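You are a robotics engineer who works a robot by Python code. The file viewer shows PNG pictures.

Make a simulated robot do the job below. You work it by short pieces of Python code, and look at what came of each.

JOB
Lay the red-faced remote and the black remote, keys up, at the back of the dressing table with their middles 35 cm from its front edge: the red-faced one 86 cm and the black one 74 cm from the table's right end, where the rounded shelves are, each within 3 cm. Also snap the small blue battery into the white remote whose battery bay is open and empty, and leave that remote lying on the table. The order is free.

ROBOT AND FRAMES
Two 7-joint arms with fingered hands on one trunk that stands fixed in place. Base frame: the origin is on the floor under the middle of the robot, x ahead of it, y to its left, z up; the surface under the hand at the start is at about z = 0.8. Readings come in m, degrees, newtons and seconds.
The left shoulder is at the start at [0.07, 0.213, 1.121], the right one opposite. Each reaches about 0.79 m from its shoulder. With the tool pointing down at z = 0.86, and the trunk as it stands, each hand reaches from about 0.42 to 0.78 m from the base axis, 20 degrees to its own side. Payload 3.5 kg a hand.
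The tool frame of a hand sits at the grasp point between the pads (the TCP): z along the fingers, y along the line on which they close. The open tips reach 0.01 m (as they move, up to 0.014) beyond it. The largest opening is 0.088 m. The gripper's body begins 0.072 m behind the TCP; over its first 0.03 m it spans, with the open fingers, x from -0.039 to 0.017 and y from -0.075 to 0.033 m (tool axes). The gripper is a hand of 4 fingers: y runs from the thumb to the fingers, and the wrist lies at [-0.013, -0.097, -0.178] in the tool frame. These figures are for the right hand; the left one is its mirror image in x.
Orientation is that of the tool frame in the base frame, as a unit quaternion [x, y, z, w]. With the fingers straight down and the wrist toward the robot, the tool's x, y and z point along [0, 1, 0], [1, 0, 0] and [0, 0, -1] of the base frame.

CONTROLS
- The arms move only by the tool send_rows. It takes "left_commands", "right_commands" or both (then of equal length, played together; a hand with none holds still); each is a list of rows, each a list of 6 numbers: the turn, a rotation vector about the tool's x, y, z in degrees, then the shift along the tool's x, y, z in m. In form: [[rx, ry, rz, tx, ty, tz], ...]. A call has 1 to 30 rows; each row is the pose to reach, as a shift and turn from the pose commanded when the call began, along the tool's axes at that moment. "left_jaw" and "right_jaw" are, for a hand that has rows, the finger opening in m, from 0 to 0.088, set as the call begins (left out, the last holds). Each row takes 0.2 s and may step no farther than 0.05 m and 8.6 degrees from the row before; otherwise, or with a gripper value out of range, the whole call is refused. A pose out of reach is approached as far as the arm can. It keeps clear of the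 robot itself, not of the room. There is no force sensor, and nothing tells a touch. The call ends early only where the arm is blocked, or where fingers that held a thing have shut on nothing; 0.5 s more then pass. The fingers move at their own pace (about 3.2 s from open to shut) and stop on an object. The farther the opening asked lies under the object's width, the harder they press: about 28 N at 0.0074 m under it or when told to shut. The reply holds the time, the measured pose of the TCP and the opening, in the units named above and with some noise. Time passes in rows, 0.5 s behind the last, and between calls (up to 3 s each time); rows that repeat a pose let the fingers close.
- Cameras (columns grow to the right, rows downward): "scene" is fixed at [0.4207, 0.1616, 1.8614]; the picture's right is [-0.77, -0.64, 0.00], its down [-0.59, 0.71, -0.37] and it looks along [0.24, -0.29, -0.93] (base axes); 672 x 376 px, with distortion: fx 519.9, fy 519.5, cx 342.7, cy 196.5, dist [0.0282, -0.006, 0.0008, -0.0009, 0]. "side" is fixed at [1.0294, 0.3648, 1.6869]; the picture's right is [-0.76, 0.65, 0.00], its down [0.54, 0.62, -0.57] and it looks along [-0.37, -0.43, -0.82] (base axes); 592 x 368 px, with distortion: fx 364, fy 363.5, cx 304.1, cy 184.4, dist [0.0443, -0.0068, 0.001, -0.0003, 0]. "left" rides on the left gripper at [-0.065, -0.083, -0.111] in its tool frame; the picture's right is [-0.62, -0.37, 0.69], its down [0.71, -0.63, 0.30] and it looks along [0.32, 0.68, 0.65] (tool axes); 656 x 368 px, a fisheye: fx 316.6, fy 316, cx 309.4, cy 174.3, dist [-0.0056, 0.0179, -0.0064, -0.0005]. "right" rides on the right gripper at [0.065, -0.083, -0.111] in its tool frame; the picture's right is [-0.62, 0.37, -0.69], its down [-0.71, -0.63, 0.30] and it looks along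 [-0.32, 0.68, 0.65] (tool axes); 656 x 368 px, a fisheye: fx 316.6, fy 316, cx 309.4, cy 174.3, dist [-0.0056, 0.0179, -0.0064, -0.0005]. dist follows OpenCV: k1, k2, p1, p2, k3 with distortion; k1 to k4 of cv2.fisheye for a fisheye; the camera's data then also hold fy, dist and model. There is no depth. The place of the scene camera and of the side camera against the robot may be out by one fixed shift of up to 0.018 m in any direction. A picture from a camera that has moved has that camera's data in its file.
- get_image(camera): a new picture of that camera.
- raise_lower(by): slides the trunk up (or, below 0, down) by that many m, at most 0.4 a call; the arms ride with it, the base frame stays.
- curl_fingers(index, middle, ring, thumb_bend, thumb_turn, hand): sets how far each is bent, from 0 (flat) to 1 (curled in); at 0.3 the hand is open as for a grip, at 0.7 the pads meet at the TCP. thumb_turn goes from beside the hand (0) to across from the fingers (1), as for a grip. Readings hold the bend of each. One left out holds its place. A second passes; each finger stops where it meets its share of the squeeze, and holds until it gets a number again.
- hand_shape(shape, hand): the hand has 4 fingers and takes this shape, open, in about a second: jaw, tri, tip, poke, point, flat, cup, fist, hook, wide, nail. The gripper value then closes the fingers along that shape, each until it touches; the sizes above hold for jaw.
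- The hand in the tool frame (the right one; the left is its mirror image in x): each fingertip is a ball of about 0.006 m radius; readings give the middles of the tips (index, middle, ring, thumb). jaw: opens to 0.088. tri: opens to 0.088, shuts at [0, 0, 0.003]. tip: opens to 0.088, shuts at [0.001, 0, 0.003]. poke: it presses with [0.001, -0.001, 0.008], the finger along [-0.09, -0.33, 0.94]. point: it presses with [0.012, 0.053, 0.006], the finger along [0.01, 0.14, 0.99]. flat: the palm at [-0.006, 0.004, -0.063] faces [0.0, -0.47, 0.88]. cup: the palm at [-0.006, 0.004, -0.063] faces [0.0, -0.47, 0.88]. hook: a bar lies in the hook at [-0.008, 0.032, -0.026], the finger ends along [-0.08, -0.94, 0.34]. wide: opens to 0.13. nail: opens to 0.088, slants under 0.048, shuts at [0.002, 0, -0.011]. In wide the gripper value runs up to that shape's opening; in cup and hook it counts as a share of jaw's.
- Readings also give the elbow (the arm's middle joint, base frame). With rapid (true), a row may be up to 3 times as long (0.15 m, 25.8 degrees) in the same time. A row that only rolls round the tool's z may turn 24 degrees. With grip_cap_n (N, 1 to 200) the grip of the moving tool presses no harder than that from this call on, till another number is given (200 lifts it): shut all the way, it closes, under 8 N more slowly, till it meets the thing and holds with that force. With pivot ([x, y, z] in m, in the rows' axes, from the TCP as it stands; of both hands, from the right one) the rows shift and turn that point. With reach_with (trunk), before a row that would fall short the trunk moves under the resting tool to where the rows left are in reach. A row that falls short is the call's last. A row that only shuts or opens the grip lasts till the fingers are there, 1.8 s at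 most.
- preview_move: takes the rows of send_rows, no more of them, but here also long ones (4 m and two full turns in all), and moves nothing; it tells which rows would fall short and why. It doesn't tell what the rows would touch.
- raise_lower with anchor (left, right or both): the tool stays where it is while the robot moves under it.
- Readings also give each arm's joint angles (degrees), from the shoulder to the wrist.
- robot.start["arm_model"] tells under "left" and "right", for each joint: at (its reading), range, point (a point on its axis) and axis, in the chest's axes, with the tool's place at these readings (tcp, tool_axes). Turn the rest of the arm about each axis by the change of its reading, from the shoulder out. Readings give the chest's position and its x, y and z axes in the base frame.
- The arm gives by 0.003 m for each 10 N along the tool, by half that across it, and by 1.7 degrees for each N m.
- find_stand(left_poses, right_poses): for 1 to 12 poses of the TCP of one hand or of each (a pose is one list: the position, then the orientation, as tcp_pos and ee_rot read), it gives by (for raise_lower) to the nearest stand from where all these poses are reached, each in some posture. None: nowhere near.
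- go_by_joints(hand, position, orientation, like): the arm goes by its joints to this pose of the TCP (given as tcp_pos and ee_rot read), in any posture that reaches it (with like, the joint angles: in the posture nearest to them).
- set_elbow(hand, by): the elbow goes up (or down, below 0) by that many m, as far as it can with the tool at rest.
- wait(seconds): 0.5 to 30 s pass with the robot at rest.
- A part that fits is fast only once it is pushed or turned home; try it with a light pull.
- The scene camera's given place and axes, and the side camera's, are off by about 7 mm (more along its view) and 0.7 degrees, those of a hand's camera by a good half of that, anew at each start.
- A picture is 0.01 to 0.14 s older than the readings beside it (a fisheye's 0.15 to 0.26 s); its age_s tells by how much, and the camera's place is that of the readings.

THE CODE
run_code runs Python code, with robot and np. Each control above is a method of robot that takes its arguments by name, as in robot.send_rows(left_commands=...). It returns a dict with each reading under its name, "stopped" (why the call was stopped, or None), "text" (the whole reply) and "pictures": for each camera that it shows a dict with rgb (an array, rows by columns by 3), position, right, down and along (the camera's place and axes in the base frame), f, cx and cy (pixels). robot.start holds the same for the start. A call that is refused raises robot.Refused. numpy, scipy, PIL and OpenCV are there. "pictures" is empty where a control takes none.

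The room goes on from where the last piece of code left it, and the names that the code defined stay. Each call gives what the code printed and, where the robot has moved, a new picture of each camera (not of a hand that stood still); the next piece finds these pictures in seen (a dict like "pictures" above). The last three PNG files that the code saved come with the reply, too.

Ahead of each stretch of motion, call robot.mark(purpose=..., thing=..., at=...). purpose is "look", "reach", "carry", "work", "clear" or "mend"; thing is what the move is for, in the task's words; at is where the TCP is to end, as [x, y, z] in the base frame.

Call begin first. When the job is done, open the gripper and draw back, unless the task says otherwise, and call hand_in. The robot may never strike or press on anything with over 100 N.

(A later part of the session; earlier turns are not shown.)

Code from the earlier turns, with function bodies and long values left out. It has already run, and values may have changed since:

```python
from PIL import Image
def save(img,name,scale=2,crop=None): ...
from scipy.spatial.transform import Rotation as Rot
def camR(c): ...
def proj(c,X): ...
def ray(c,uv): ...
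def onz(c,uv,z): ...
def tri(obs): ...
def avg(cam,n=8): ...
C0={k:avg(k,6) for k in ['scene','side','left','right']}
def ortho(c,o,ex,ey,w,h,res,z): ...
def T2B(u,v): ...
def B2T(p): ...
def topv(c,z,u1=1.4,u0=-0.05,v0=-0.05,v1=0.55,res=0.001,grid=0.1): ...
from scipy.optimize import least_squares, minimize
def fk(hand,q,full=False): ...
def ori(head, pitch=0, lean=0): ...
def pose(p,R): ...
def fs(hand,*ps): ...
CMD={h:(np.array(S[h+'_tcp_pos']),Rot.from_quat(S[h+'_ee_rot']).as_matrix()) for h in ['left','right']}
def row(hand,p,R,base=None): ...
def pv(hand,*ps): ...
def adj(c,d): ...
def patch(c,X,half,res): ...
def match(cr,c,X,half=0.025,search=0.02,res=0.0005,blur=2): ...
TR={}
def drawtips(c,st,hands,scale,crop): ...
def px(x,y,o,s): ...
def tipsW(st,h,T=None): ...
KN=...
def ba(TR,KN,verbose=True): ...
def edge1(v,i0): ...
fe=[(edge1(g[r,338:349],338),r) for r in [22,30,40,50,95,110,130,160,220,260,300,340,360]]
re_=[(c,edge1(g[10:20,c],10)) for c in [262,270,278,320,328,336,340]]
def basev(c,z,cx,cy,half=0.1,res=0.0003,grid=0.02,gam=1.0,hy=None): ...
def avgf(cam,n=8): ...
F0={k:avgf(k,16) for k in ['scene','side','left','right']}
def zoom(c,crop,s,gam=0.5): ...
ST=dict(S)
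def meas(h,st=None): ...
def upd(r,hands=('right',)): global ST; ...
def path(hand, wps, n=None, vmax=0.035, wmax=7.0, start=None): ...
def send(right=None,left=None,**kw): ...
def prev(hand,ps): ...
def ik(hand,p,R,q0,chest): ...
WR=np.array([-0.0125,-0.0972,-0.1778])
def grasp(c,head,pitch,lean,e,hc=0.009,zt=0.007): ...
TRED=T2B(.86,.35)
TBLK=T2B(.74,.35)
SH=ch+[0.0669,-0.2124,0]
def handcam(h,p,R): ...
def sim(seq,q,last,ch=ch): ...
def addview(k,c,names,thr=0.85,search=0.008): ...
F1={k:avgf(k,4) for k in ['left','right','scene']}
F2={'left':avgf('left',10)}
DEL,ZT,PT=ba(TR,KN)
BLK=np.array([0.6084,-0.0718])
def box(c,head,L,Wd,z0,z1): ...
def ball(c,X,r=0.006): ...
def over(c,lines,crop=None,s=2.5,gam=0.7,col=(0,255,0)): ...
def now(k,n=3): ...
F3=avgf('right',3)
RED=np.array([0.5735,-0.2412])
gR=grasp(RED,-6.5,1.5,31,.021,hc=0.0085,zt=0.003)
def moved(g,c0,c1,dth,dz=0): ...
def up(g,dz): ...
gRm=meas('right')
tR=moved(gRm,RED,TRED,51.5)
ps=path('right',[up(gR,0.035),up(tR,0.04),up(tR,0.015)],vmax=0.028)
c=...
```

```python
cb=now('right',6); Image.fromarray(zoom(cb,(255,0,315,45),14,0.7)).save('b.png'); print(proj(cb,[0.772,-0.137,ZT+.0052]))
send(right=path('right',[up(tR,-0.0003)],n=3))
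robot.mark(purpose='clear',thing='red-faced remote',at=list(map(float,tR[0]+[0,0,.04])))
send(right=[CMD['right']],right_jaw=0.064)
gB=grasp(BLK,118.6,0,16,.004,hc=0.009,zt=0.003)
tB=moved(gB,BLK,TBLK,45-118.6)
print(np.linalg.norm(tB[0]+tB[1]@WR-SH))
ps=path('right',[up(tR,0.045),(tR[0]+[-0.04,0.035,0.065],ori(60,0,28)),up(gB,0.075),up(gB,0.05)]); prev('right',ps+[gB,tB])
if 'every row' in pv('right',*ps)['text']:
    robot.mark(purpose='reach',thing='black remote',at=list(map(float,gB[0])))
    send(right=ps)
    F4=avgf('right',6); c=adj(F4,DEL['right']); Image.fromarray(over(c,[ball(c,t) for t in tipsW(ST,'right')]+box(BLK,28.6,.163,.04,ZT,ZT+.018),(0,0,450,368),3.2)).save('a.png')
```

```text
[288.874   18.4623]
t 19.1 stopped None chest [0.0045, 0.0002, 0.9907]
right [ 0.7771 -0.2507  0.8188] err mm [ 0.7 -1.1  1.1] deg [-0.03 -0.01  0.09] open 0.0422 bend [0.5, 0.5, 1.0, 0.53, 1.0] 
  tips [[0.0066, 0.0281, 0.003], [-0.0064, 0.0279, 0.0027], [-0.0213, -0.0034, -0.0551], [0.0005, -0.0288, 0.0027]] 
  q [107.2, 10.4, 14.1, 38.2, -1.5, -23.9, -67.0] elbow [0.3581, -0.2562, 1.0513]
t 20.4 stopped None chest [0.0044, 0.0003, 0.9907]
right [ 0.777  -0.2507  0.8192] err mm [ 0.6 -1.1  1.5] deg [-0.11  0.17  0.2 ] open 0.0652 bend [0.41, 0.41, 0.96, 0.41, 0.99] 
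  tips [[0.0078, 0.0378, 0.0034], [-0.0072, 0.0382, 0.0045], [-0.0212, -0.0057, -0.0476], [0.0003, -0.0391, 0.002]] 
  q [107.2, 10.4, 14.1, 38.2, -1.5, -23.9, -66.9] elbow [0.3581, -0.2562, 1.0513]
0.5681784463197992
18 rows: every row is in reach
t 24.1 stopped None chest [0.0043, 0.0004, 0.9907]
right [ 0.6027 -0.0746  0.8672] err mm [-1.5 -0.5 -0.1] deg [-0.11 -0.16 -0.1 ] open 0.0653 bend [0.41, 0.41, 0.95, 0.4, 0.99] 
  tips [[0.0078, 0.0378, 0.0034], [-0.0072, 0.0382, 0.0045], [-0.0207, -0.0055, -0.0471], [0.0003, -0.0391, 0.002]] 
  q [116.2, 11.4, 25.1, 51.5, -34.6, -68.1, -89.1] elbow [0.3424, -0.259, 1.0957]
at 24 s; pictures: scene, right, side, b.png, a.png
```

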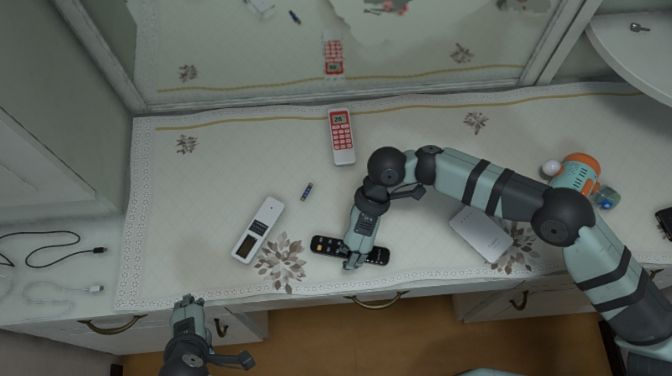

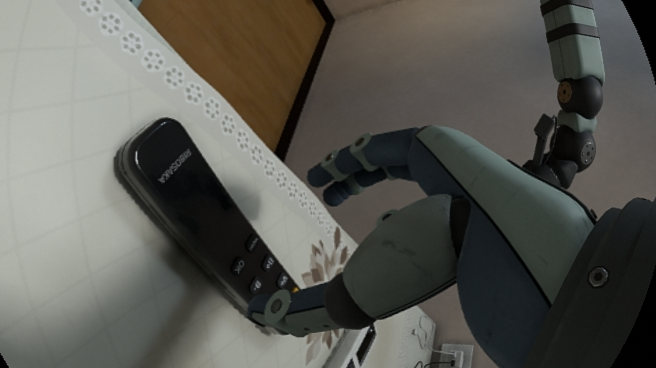

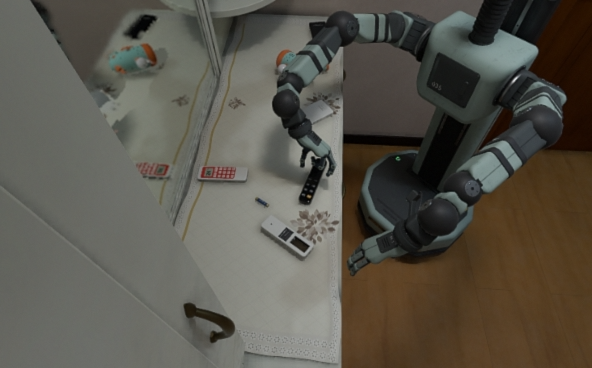

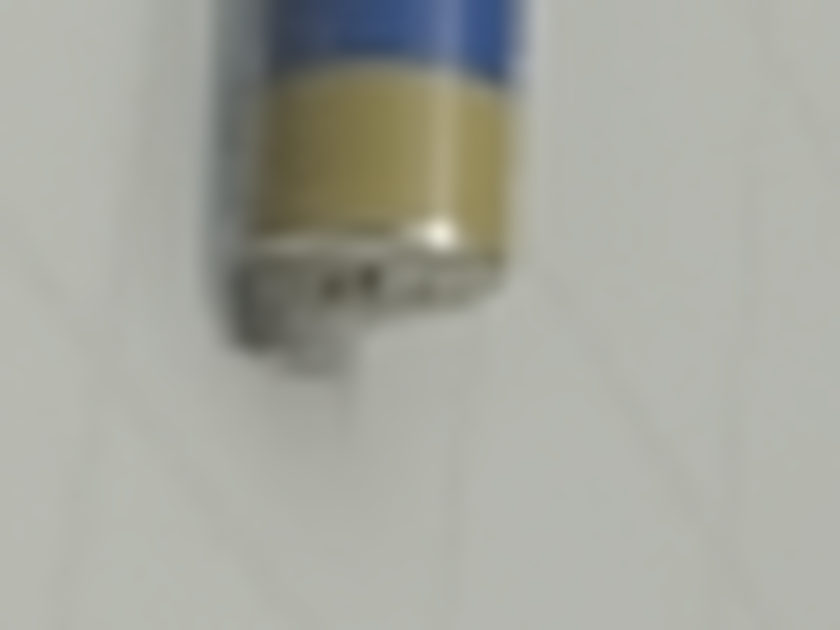

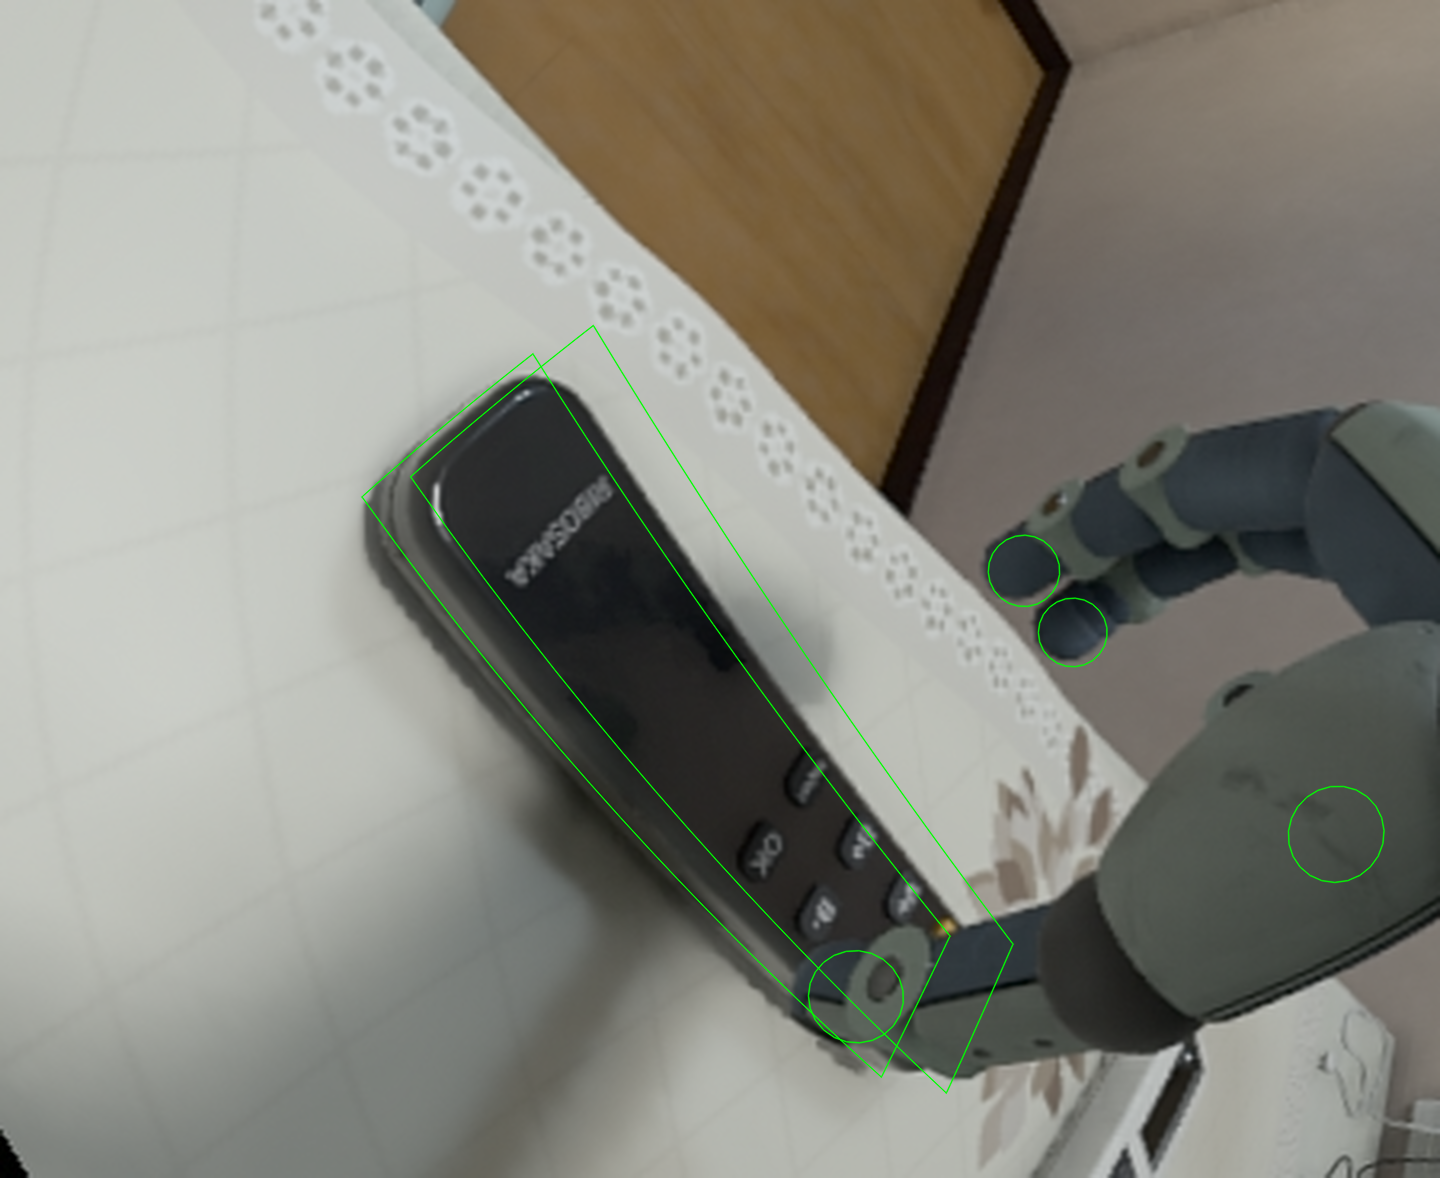

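```python
def newtrack(n,X,half,table,ref,views,thr=0.8,search=0.008,res=0.0004,blur=2):
    k0,c0=ref; ca=adj(c0,DEL[k0]); obs=[(k0,c0,proj(ca,X))]; out=[]
    for k,c in views:
        uv,mx=match(ca,adj(c,DEL[k]),X,half,search,res,blur); out.append((round(mx,2),None if uv is None else np.round(uv-proj(adj(c,DEL[k]),X),1).tolist()))
        if mx>thr: obs.append((k,c,uv))
    print(n,out)
    if len(obs)>1: TR[n]=dict(obs=obs,table=table)
L0,L1,L2=('left',C0['left']),('left',F1['left']),('left',F2['left']); R0_,R1,R3,R4=('right',C0['right']),('right',F1['right']),('right',F3),('right',F4); SC=('scene',C0['scene'])
newtrack('logo',np.array([0.5575,-0.102,0.8225]),0.012,0,L1,[L0,R0_,R1,R3,R4,SC])
newtrack('ok',np.array([0.615,-0.071,0.8245]),0.012,0,L1,[L0,R0_,R4,SC])
for i,u in enumerate([0.78,0.82,0.86,0.90,0.94]):
    newtrack('lace%d'%i,np.r_[T2B(u,0.024),ZT],0.016,1,L1,[L0,R0_,R1,R4,SC]+([L2] if u>.89 else []),search=0.007)
newtrack('lcd',np.array([0.5705,-0.281,0.8225]),0.014,0,R1,[R0_,R3,SC])
newtrack('rk',np.array([0.577,-0.22,0.8235]),0.014,0,R1,[R0_,R3,SC,L0])
newtrack('fl4',np.r_[T2B(0.99,0.045),ZT],0.022,1,L1,[L0,L2,R4,SC,R0_])
def ba2(TR,KN,verbose=True):
    names=list(TR); ks=['scene','side','left','right']
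    views={}
    for n in names:
        for k,c,uv in TR[n]['obs']: views.setdefault(id(c),[k,c,[],[]]); views[id(c)][2].append(names.index(n)); views[id(c)][3].append(uv)
    vs=list(views.values()); nv=len(vs); o=25+6*nv
    x0=np.r_[np.concatenate([DEL[k] for k in ks]),ZT,np.zeros(6*nv),np.concatenate([tri([(adj(c,DEL[k]),uv) for k,c,uv in TR[n]['obs']])[0] for n in names])]
    tb=np.array([TR[n]['table'] for n in names])>0
    def res(x):
        D={k:x[6*i:6*i+6] for i,k in enumerate(ks)}; r=[]; X=x[o:].reshape(-1,3)
        for k in ks:
            sp,sa=(0.011,0.7) if k in('scene','side') else (0.003,0.35)
            r+=list(D[k][:3]/sp)+list(D[k][3:]/np.radians(sa))
        for i,(k,c,ix,uv) in enumerate(vs):
            e=x[25+6*i:31+6*i]; fx=k in('scene','side')
            r+=list(e[:3]/(0.00001 if fx else 0.0005))+list(e[3:]/np.radians(0.001 if fx else 0.12))
            r+=list(((proj(adj(c,D[k]+e),X[ix])-np.array(uv))/(0.3 if fx else 0.5)).ravel())
        r+=list((X[tb,2]-x[24])/0.0005)
        for k,c,Xk,uv,sg in KN: r+=list((proj(adj(c,D[k]),Xk)-uv)/sg)
        return np.array(r)
    s=least_squares(res,x0,loss='soft_l1',x_scale=0.01); x=s.x
    sd=np.sqrt(np.diag(np.linalg.inv(s.jac.T@s.jac)))
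    D={k:x[6*i:6*i+6] for i,k in enumerate(ks)}; PT={n:x[o+3*i:o+3+3*i] for i,n in enumerate(names)}
    for i,k in enumerate(ks): print(k,D[k][:3]*1000,np.degrees(D[k][3:]),'sd',np.round(sd[6*i:6*i+3]*1000,1))
    print('z',x[24],sd[24],'rms',np.sqrt(np.mean(s.fun**2)))
    for i,(k,c,ix,uv) in enumerate(vs):
        e=x[25+6*i:31+6*i]; c['E']=e.copy(); print(k,np.round(camR(c)@e[:3]*1000,1),np.round(np.degrees(camR(c)@e[3:]),2),np.round(np.linalg.norm(proj(adj(c,D[k]+e),x[o:].reshape(-1,3)[ix])-np.array(uv),axis=1),1))
    if verbose:
        for n in names: print(n,PT[n])
    print([np.round(proj(adj(c,D[k]),X)-uv,1).tolist() for k,c,X,uv,sg in KN])
    return D,x[24],PT
KN=[(k,c,X,uv,max(sg,1.5)*(2 if (k in('left','right') and sg>1) else 1)) for k,c,X,uv,sg in KN]
DEL,ZT,PT=ba2(TR,KN)
sc=now('scene',4)
Image.fromarray(topv(sc,ZT+0.017,1.15,0.6,-0.02,0.48,0.0005,0.05)).save('a.png')
Image.fromarray(np.hstack([basev(adj(F0['scene'],DEL['scene']),ZT+.017,0.61,-0.07),basev(adj(F4,DEL['right']),ZT+.017,0.61,-0.07)])).save('b.png')
```

```text
logo [(0.97, [0.4, -0.7]), (0.97, [-0.6, -0.3]), (0.95, [-0.3, -0.7]), (0.99, [1.1, 5.3]), (0.95, [-4.8, -0.7]), (0.92, [0.2, -0.0])]
ok [(0.97, [0.5, -0.3]), (0.94, [-0.5, -0.3]), (0.75, [-5.0, -0.2]), (0.93, [0.2, 0.1])]
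lace0 [(0.37, [0.6, 0.3]), (0.29, [-2.2, -4.2]), (0.27, [-1.3, -1.4]), (0, None), (0, None)]
lace1 [(0.8, [0.3, 0.2]), (0.84, [-0.8, -0.9]), (0.95, [-0.6, -1.8]), (0.5, [-1.8, -2.5]), (0.61, [0.1, 0.5])]
lace2 [(0.84, [0.5, 0.1]), (0.81, [-0.8, -0.7]), (0.13, [-1.7, 4.2]), (0.65, [-2.9, -2.0]), (0.69, [0.1, 0.4])]
lace3 [(0.89, [0.6, 0.1]), (0.85, [-0.8, -0.7]), (0.0, [3.3, -0.8]), (0.84, [-3.1, -2.0]), (0.78, [0.2, 0.4]), (0.14, [0.1, 0.3])]
lace4 [(0.54, [0.7, 0.2]), (0.35, [-0.8, -0.6]), (0, None), (0.53, [-3.2, -2.0]), (0, None), (0.51, [0.6, -0.1])]
lcd [(0.98, [0.0, 0.4]), (0.91, [-0.2, 2.5]), (0.95, [0.4, -0.1])]
rk [(0.98, [-0.1, 0.3]), (0.77, [-7.8, -11.2]), (0.95, [0.4, -0.1]), (0.95, [0.3, -0.2])]
fl4 [(0.99, [0.6, -0.1]), (0.97, [0.5, -0.2]), (0, None), (0.49, [-0.1, -0.5]), (0.95, [-0.4, 0.1])]
scene [-8.7724  1.3821 15.1497] [ 0.0421  0.001  -0.2433] sd [4.8 4.6 2.2]
side [ 2.9392 12.7995  5.1372] [0.3948 0.0608 0.2824] sd [5.1 5.4 4.5]
left [-0.1222  0.6503 -0.2732] [ 0.1243 -0.0264  0.1713] sd [0.8 0.8 1. ]
right [-4.5301 -1.5582  4.6085] [0.0349 0.2059 0.0305] sd [0.7 0.6 0.7]
z 0.8048790249301879 0.0009820385092262616 rms 0.3841750519339497
scene [ 0. -0. -0.] [-0. -0.  0.] [0.1 0.1 0.  0.  0.  0.1 0.1 0.1 0.2 0.1 0.  0.1 0.1 0.  0.  0.1 0. ]
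side [-0. -0.  0.] [-0.  0. -0.] [0.1 0.1 0.1 0.1 0.1 0.1 0.1 0.4 0.1 0.1 0.1 0.2]
left [ 0.   0.1 -0.1] [ 0.04 -0.02  0.02] [0.1 0.  0.1 0.2 0.1 0.1 0.1 0.3 0.1 0.3 0.2 0.1 0.1 0.1 0.  0.1]
right [-0.1 -0.  -0. ] [ 0.05 -0.02 -0.  ] [0.2 0.2 0.1 0.2 0.4 1.1 0.7 0.1 0.  0.  0.6 0.1 0.4 0.3 0.2 0.1 0.1 0.5]
left [-0.2 -0.3 -0.2] [-0.05  0.04 -0.07] [0.1 0.1 0.1 0.1 0.8 0.2 0.1 0.3 0.1 0.3 0.2]
left [ 0. -0.  0.] [-0.    0.01  0.03] [0.1 0.1 0.2 0. ]
right [-0.1 -0.3 -0.1] [-0.09  0.05 -0.03] [0.  0.1 0.  0.3 0.3 0.1 0.1]
right [0.3 0.3 0. ] [ 0.01 -0.03  0.07] [0.1 0.2]
right [0.1 0.2 0.3] [ 0.06 -0.03 -0.05] [0.2 0.4]
fl1 [0.716  0.0049 0.8047]
fl2 [0.6776 0.0289 0.8046]
fl3 [0.7119 0.0712 0.8048]
fs1 [ 1.0502 -0.0336  0.8049]
fs2 [ 0.6023 -0.488   0.8048]
fr2 [ 0.3921 -0.3508  0.8048]
lab [0.7854 0.0106 0.8255]
dot [ 0.7938 -0.0401  0.8251]
bk1 [ 0.653  -0.0497  0.8231]
bk2 [ 0.6216 -0.0677  0.8236]
rd1 [ 0.5716 -0.2862  0.8227]
rd2 [ 0.5819 -0.2149  0.8233]
pb [ 0.4681 -0.2893  0.8202]
logo [ 0.5572 -0.1036  0.8219]
ok [ 0.6145 -0.0722  0.8244]
lace1 [ 0.5338 -0.0652  0.8053]
lace2 [ 0.5622 -0.037   0.805 ]
lace3 [ 0.5902 -0.0087  0.8051]
lcd [ 0.5698 -0.2829  0.823 ]
rk [ 0.5764 -0.2219  0.8235]
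fl4 [0.6689 0.0398 0.8048]
[[-1.1, 0.3], [-0.1, -0.6], [0.4, 0.1], [-2.7, -0.3], [-0.2, 0.2], [-0.8, -0.7], [-1.2, -0.2], [-1.0, -1.0], [0.2, 0.3], [0.1, 0.2], [0.2, 1.0], [-0.6, 1.0]]
Traceback (most recent call last):
  File "code22", line 51, in <module>
    Image.fromarray(topv(sc,ZT+0.017,1.15,0.6,-0.02,0.48,0.0005,0.05)).save('a.png')
    ~~~~~~~~~~~~~~~^^^^^^^^^^^^^^^^^^^^^^^^^^^^^^^^^^^^^^^^^^^^^^^^^^^
TypeError: Cannot handle this data type: (1, 1, 3), <f4
at 24 s; pictures: none, as the robot has not moved
```

```python
_ortho=ortho
def ortho(*a): return np.clip(_ortho(*a),0,255)
def u8(a): return np.clip(a,0,255).astype(np.uint8)
A0={k:adj(C0[k],DEL[k]) for k in C0}
FE=onz(A0['side'],fe,ZT-0.001); RE=onz(A0['side'],re_,ZT-0.001)
m=FE[:,:2].mean(0); d=np.linalg.svd(FE[:,:2]-m)[2][0]; d*=np.sign(d[0]); U=d; V=np.array([d[1],-d[0]]); O=m+U*np.mean((RE[:,:2]-m)@U)
TRED=T2B(.86,.35); TBLK=T2B(.74,.35); print(O,np.degrees(np.arctan2(d[1],d[0])),TRED,TBLK)
Image.fromarray(u8(topv(sc,ZT+0.017,1.15,0.6,-0.02,0.48,0.0005,0.05))).save('b.png')
BLK=np.array([0.6086,-0.0732])
gB=grasp(BLK,118.6,0,16,.004,hc=0.0088,zt=0.003)
robot.mark(purpose='reach',thing='black remote',at=list(map(float,gB[0])))
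send(right=path('right',[gB],n=5),right_jaw=0.056)
send(right=[gB],right_jaw=0.028,grip_cap_n=16)
print(tipsW(ST,'right'))
c=now('right'); Image.fromarray(over(c,[ball(c,t) for t in tipsW(ST,'right')]+box(BLK,28.6,.163,.04,ZT,ZT+.017),(100,50,450,368),3.2)).save('a.png')
```

```text
[-0.0613 -0.6285] 45.1118194002207 [ 0.7936 -0.2662] [ 0.7089 -0.3512]
t 25.7 stopped None chest [0.0043, 0.0005, 0.9907]
right [ 0.6029 -0.076   0.8149] err mm [-1.5 -0.5 -1.7] deg [-0.03 -0.02 -0.08] open 0.0564 bend [0.45, 0.45, 0.95, 0.44, 0.99] 
  tips [[0.0071, 0.0328, 0.0027], [-0.0062, 0.0343, 0.003], [-0.0207, -0.0055, -0.0471], [0.0, -0.034, 0.0032]] 
  q [111.9, 10.5, 21.7, 52.2, -35.8, -63.0, -92.0] elbow [0.3511, -0.2584, 1.0747]
t 27.2 stopped None chest [0.0043, 0.0005, 0.9907]
right [ 0.6028 -0.0761  0.8148] err mm [-1.6 -0.6 -1.8] deg [-0.03 -0.02 -0.08] open 0.0302 bend [0.56, 0.56, 0.99, 0.55, 1.0] 
  tips [[0.0068, 0.0218, 0.0028], [-0.0077, 0.0205, 0.0033], [-0.0211, -0.0055, -0.0512], [-0.0002, -0.0241, 0.0032]] 
  q [111.9, 10.6, 21.7, 52.2, -35.8, -63.1, -92.0] elbow [0.3511, -0.2584, 1.0747]
[[ 0.5873 -0.0597  0.8102]
 [ 0.6003 -0.0541  0.8137]
 [ 0.6108 -0.078   0.8698]
 [ 0.6153 -0.0968  0.8118]]
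at 27 s; pictures: scene, right, side, b.png, a.png
```

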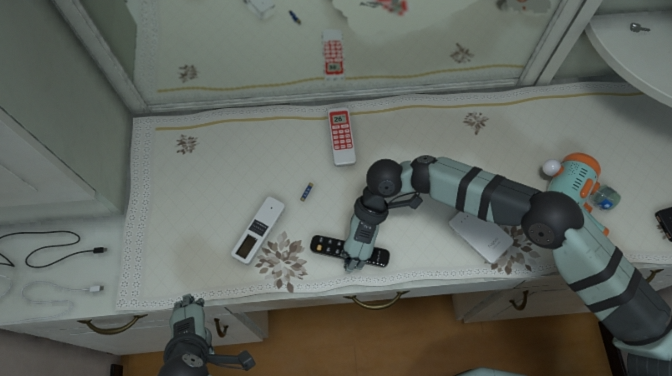

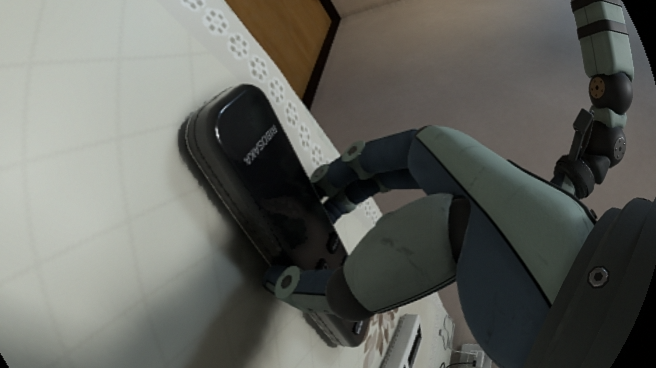

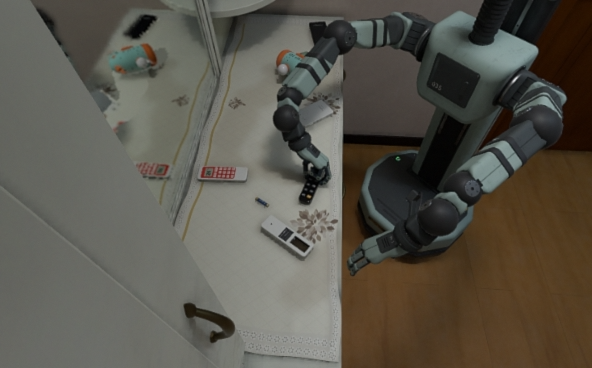

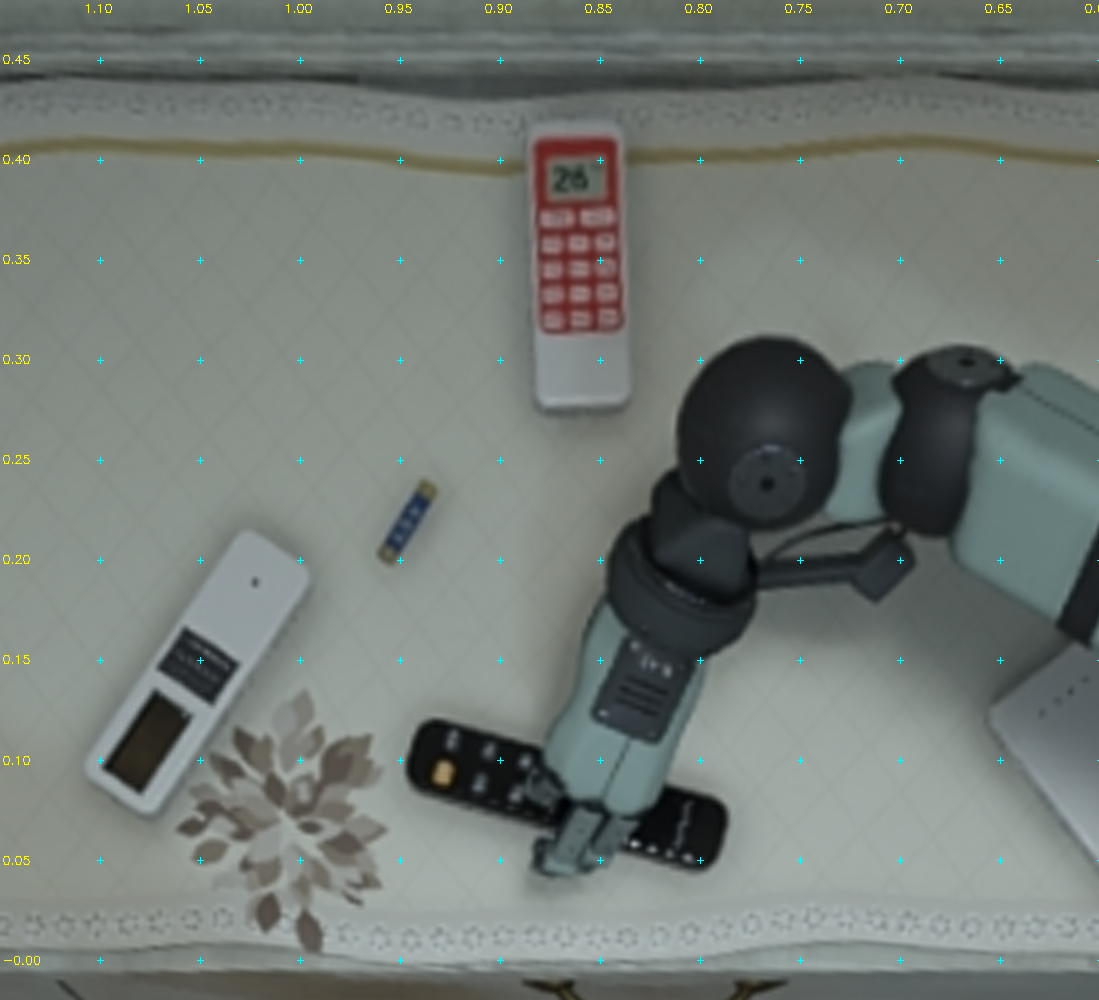

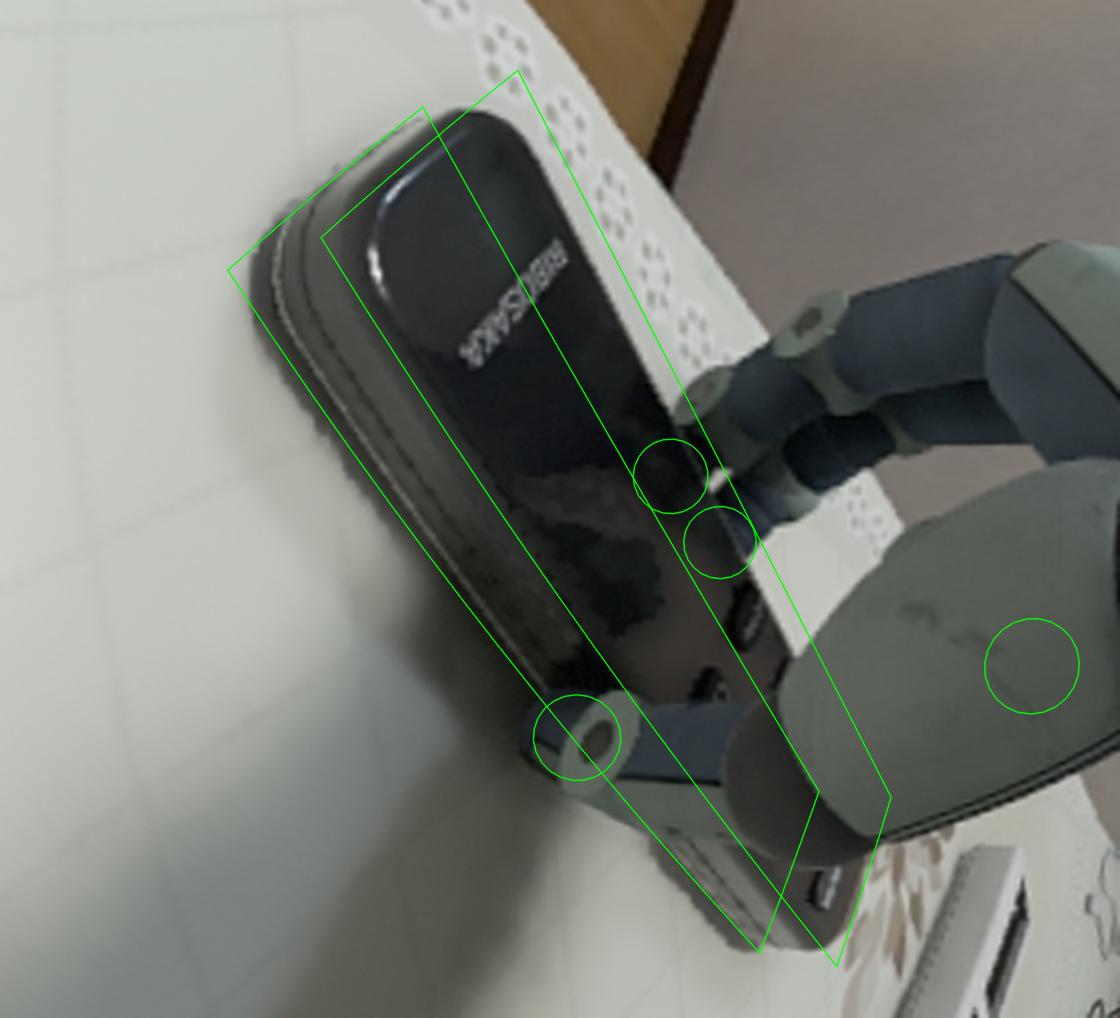

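```python
tB=moved(gB,BLK,T2B(.74,.348),45-118.6)
ps=path('right',[up(gB,0.045),(tB[0]+[-0.02,0.01,0.05],tB[1]),up(tB,0.015)],vmax=0.032); prev('right',ps+[tB])
if 'every row' in pv('right',*(ps+[tB]))['text']:
    robot.mark(purpose='carry',thing='black remote',at=list(map(float,tB[0])))
    send(right=ps,right_jaw=0.022)
    c=now('right'); Image.fromarray(over(c,[ball(c,t) for t in tipsW(ST,'right')]+box(T2B(.74,.348),135,.163,.04,ZT+.015,ZT+.032),(100,50,450,368),3.2)).save('a.png')
    Image.fromarray(u8(topv(now('scene'),ZT+0.032,1.0,0.6,0.18,0.48,0.0005,0.05))).save('b.png')
```

```text
17 rows: every row is in reach
t 30.9 stopped None chest [0.0044, -0.0007, 0.9906]
right [ 0.7023 -0.3464  0.8315] err mm [-1.8 -0.  -0.1] deg [ 0.1   0.16 -0.01] open 0.028 bend [0.56, 0.57, 1.0, 0.55, 1.0] 
  tips [[0.0067, 0.0208, 0.0041], [-0.0076, 0.0212, 0.0038], [-0.0211, -0.0043, -0.0549], [-0.0002, -0.0241, 0.0032]] 
  q [115.7, 26.3, 12.4, 46.7, -8.9, -40.0, -67.3] elbow [0.3259, -0.3333, 1.0818]
at 31 s; pictures: scene, right, side, a.png, b.png
```

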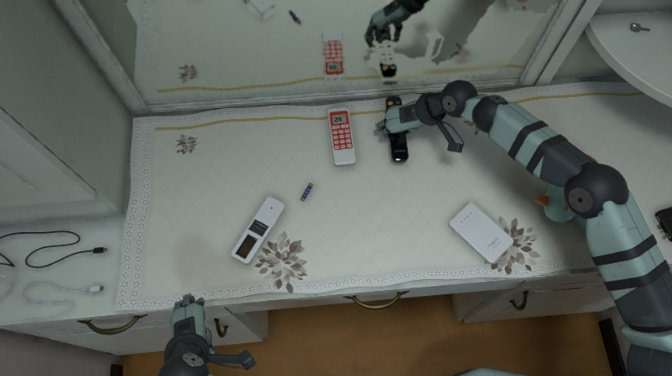

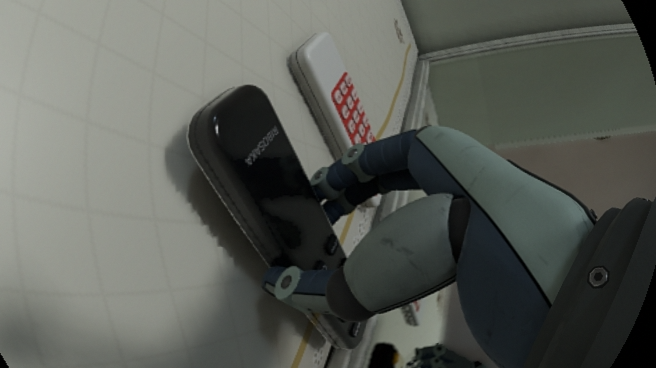

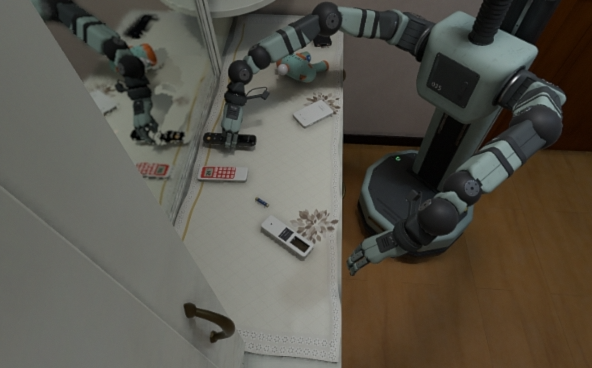

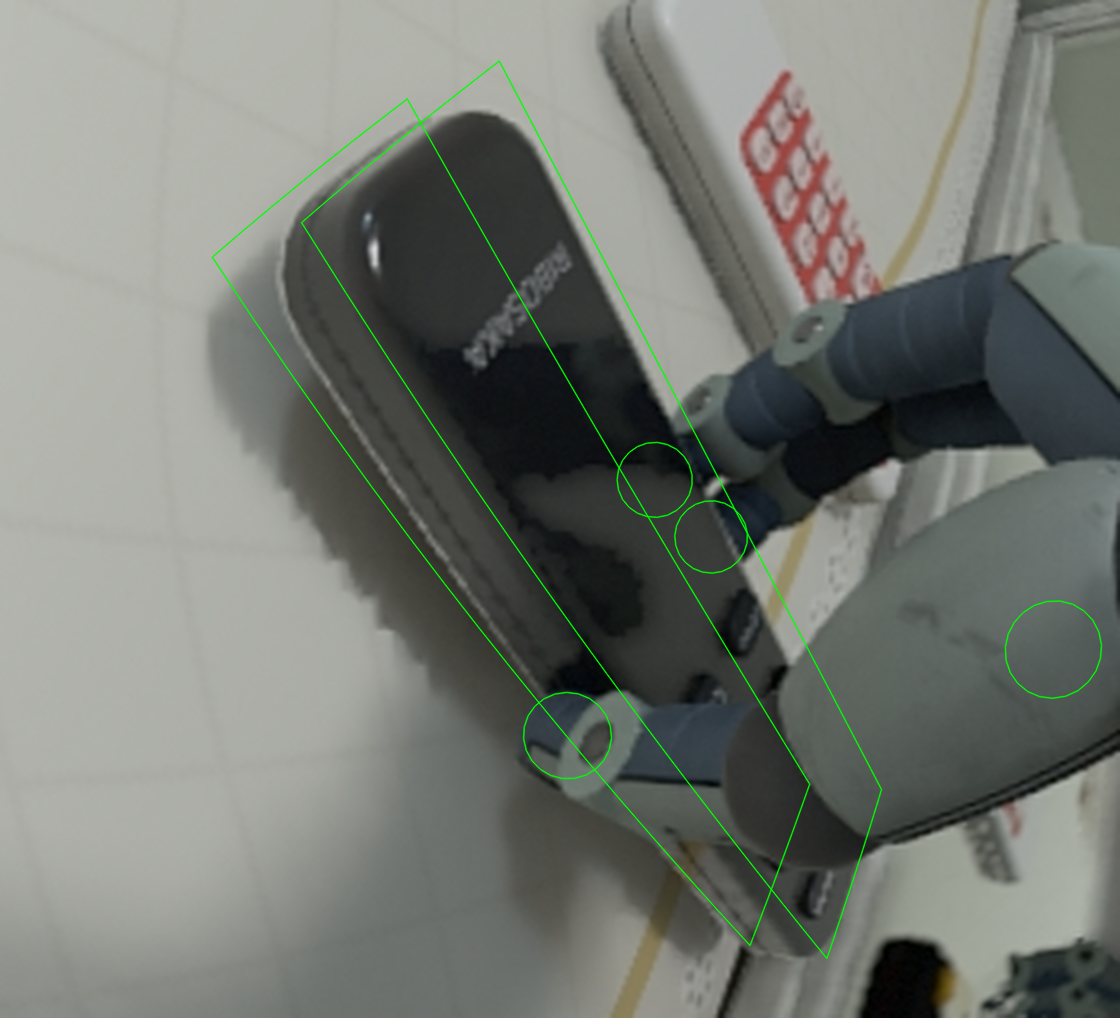

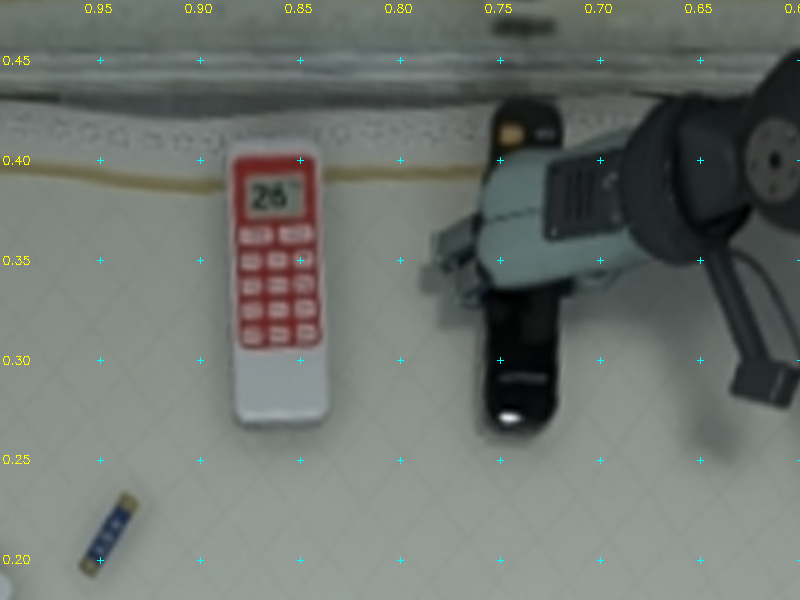

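```python
tB2=(tB[0]+[0.001,0.001,-0.0012],tB[1])
send(right=path('right',[tB2],n=3))
robot.mark(purpose='clear',thing='black remote',at=list(map(float,tB[0]+[0,0,.05])))
send(right=[CMD['right']],right_jaw=0.056)
S0=adj(F0['scene'],DEL['scene']); Lc0=adj(F0['left'],DEL['left']); Lc2=adj(F2['left'],DEL['left'])
Image.fromarray(u8(np.vstack([basev(S0,0.8254,0.782,0.015,0.045,0.00015,0.01,0.7,0.09),basev(Lc2,0.8254,0.782,0.015,0.045,0.00015,0.01,0.7,0.09)]))).save('a.png')
SHL=np.array(ST['chest position'])+[0.0669,0.2134,0]; WL=WR*[-1,1,1]
WHT=np.array([0.7808,0.0153])
TL=np.array([[-0.005,0.027,0.003],[0.009,0.027,0.003],[0.023,0.027,0],[0,-0.027,0.003]])
for pt,l,e in [(7,25,.035),(8,22,.035),(7,28,.03),(6,25,.04)]:
    g=grasp(WHT,11.5,pt,l,e,hc=0.0115,zt=0.003); print(pt,l,e,g[0],np.linalg.norm(g[0]+g[1]@WL-SHL),np.round(((g[0]+TL@g[1].T)[:,2]-ZT)*1000,1)); prev('left',[up(g,.04),g])
```

```text
t 32.1 stopped None chest [0.0043, -0.0006, 0.9906]
right [ 0.7038 -0.3458  0.8162] err mm [-1.3 -0.4  0.8] deg [0.05 0.05 0.  ] open 0.028 bend [0.56, 0.57, 1.0, 0.55, 1.0] 
  tips [[0.0067, 0.0208, 0.0041], [-0.0076, 0.0212, 0.0038], [-0.0211, -0.0043, -0.0549], [-0.0002, -0.0241, 0.0032]] 
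  q [113.5, 26.2, 12.8, 46.0, -9.4, -38.6, -67.4] elbow [0.3282, -0.3376, 1.0717]
t 33.4 stopped None chest [0.0043, -0.0006, 0.9906]
right [ 0.7038 -0.3458  0.8161] err mm [-1.3 -0.4  0.7] deg [0.05 0.05 0.  ] open 0.0569 bend [0.44, 0.45, 0.95, 0.44, 0.99] 
  tips [[0.0073, 0.0353, 0.0031], [-0.0076, 0.0339, 0.0046], [-0.0206, -0.0062, -0.0463], [0.0, -0.0348, 0.003]] 
  q [113.5, 26.2, 12.8, 46.0, -9.4, -38.6, -67.4] elbow [0.3282, -0.3376, 1.0717]
7 25 0.035 [0.7732 0.0508 0.8191] 0.5810958021995734 [16.9 11.   7.8  8.2]
2 rows: every row is in reach
8 22 0.035 [0.7732 0.0506 0.8191] 0.5812214967015571 [17.1 11.9  9.5  7.7]
2 rows: every row is in reach
7 28 0.03 [0.7742 0.046  0.819 ] 0.5807433459608222 [17.1 10.6  6.7  8.2]
2 rows: every row is in reach
6 25 0.04 [0.7723 0.0557 0.8191] 0.5815788346994941 [16.4 10.5  7.4  8.7]
2 rows: every row is in reach
at 33 s; pictures: scene, right, side, a.png
```

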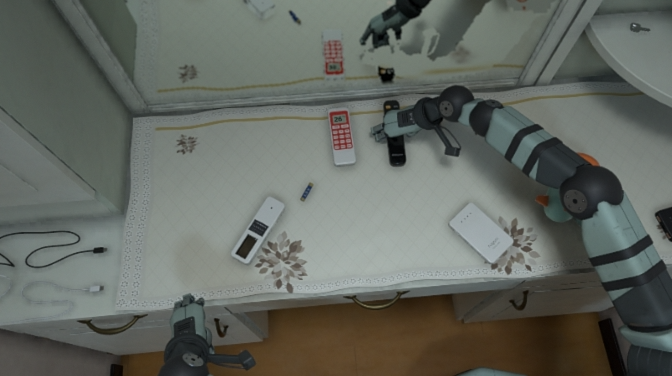

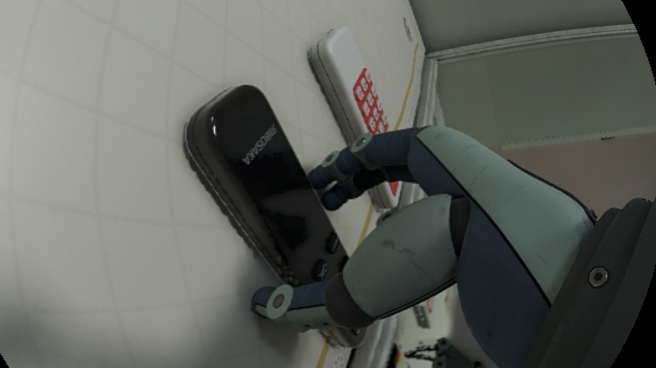

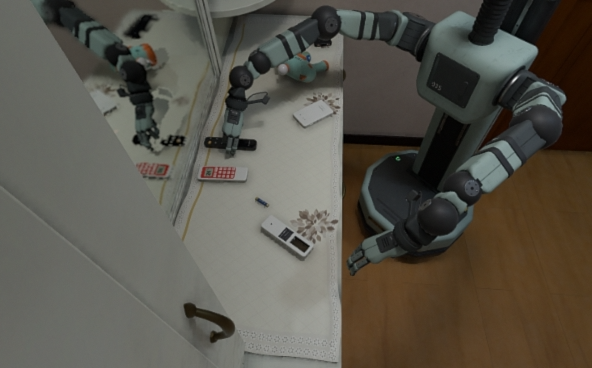

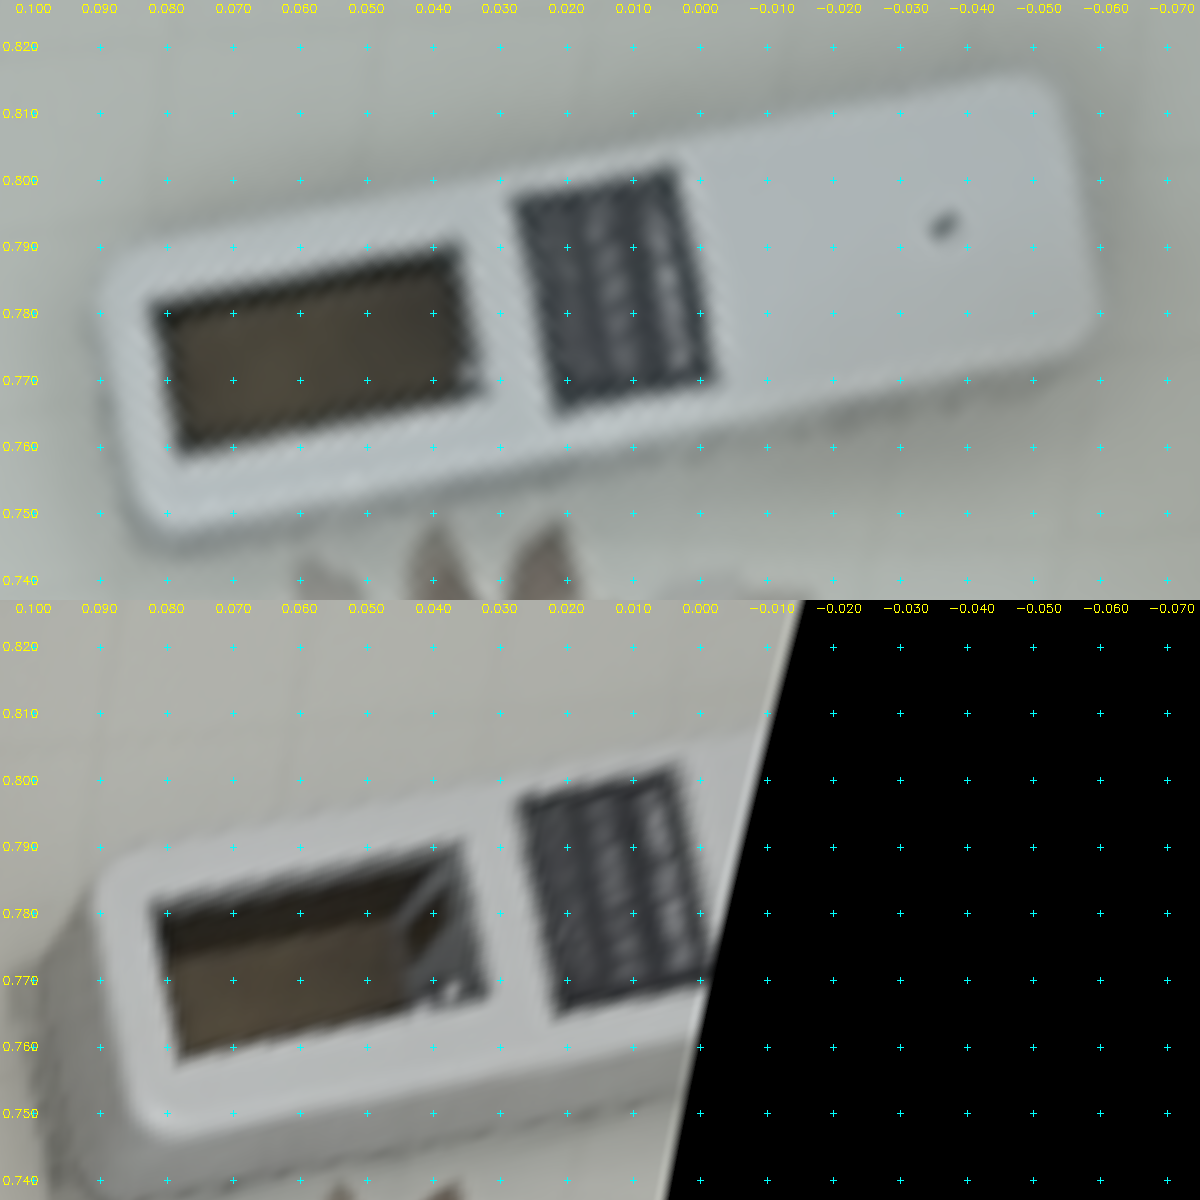

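```python
WHT=np.array([0.7828,0.0152]); BAY0=np.array([0.7749,0.0572]); ZW=0.8254
gW=grasp(WHT,11.5,7,25,.037,hc=0.0115,zt=0.003)
pl=path('left',[up(gW,0.07),up(gW,0.035)],n=11); prev('left',pl+[gW])
pr=path('right',[up(tB2,0.055),(np.array([0.735,-0.29,0.875]),ori(35,4,12)),(np.array([0.757,-0.19,0.865]),ori(20,10,4))],n=11); prev('right',pr)
if 'every row' in pv('left',*(pl+[gW]))['text'] and 'every row' in pv('right',*pr)['text']:
    robot.mark(purpose='reach',thing='white remote with the open battery bay',at=list(map(float,gW[0])))
    send(left=pl,right=pr,left_jaw=0.06)
    F5=avgf('left',6); c=adj(F5,DEL['left'])
    Image.fromarray(over(c,[ball(c,t) for t in tipsW(ST,'left')]+box(WHT,101.5,.146,.043,ZT,ZW)+box(BAY0,101.5,.0475,.024,ZW-.012,ZW),(250,50,600,368),3.6)).save('a.png')
```

```text
12 rows: every row is in reach
11 rows: every row is in reach
t 36.8 stopped None chest [0.0046, -0.0007, 0.9906]
right [ 0.7577 -0.1902  0.8642] err mm [ 0.7 -0.2 -0.8] deg [0.12 0.25 0.07] open 0.0566 bend [0.44, 0.45, 0.95, 0.44, 0.99] 
  tips [[0.0076, 0.0336, 0.003], [-0.0076, 0.0339, 0.0046], [-0.0206, -0.0062, -0.0463], [0.0, -0.0348, 0.003]] 
  q [114.5, 10.7, 24.0, 44.8, 8.3, -26.3, -37.9] elbow [0.3469, -0.252, 1.0858]
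left [0.7747 0.0526 0.8575] err mm [-0.1 -0.   3.4] deg [-0.01 -0.17 -0.17] open 0.0599 bend [0.43, 0.43, 0.42, 0.43, 0.99] 
  tips [[-0.0055, 0.0361, 0.0036], [0.0095, 0.0362, 0.0021], [0.0224, 0.0369, 0.0007], [0.0003, -0.0367, 0.0011]] 
  q [105.0, -2.4, 39.9, 30.9, 24.4, -19.8, -6.4] elbow [0.3588, 0.1819, 1.0428]
at 37 s; pictures: scene, right, left, side, a.png
```

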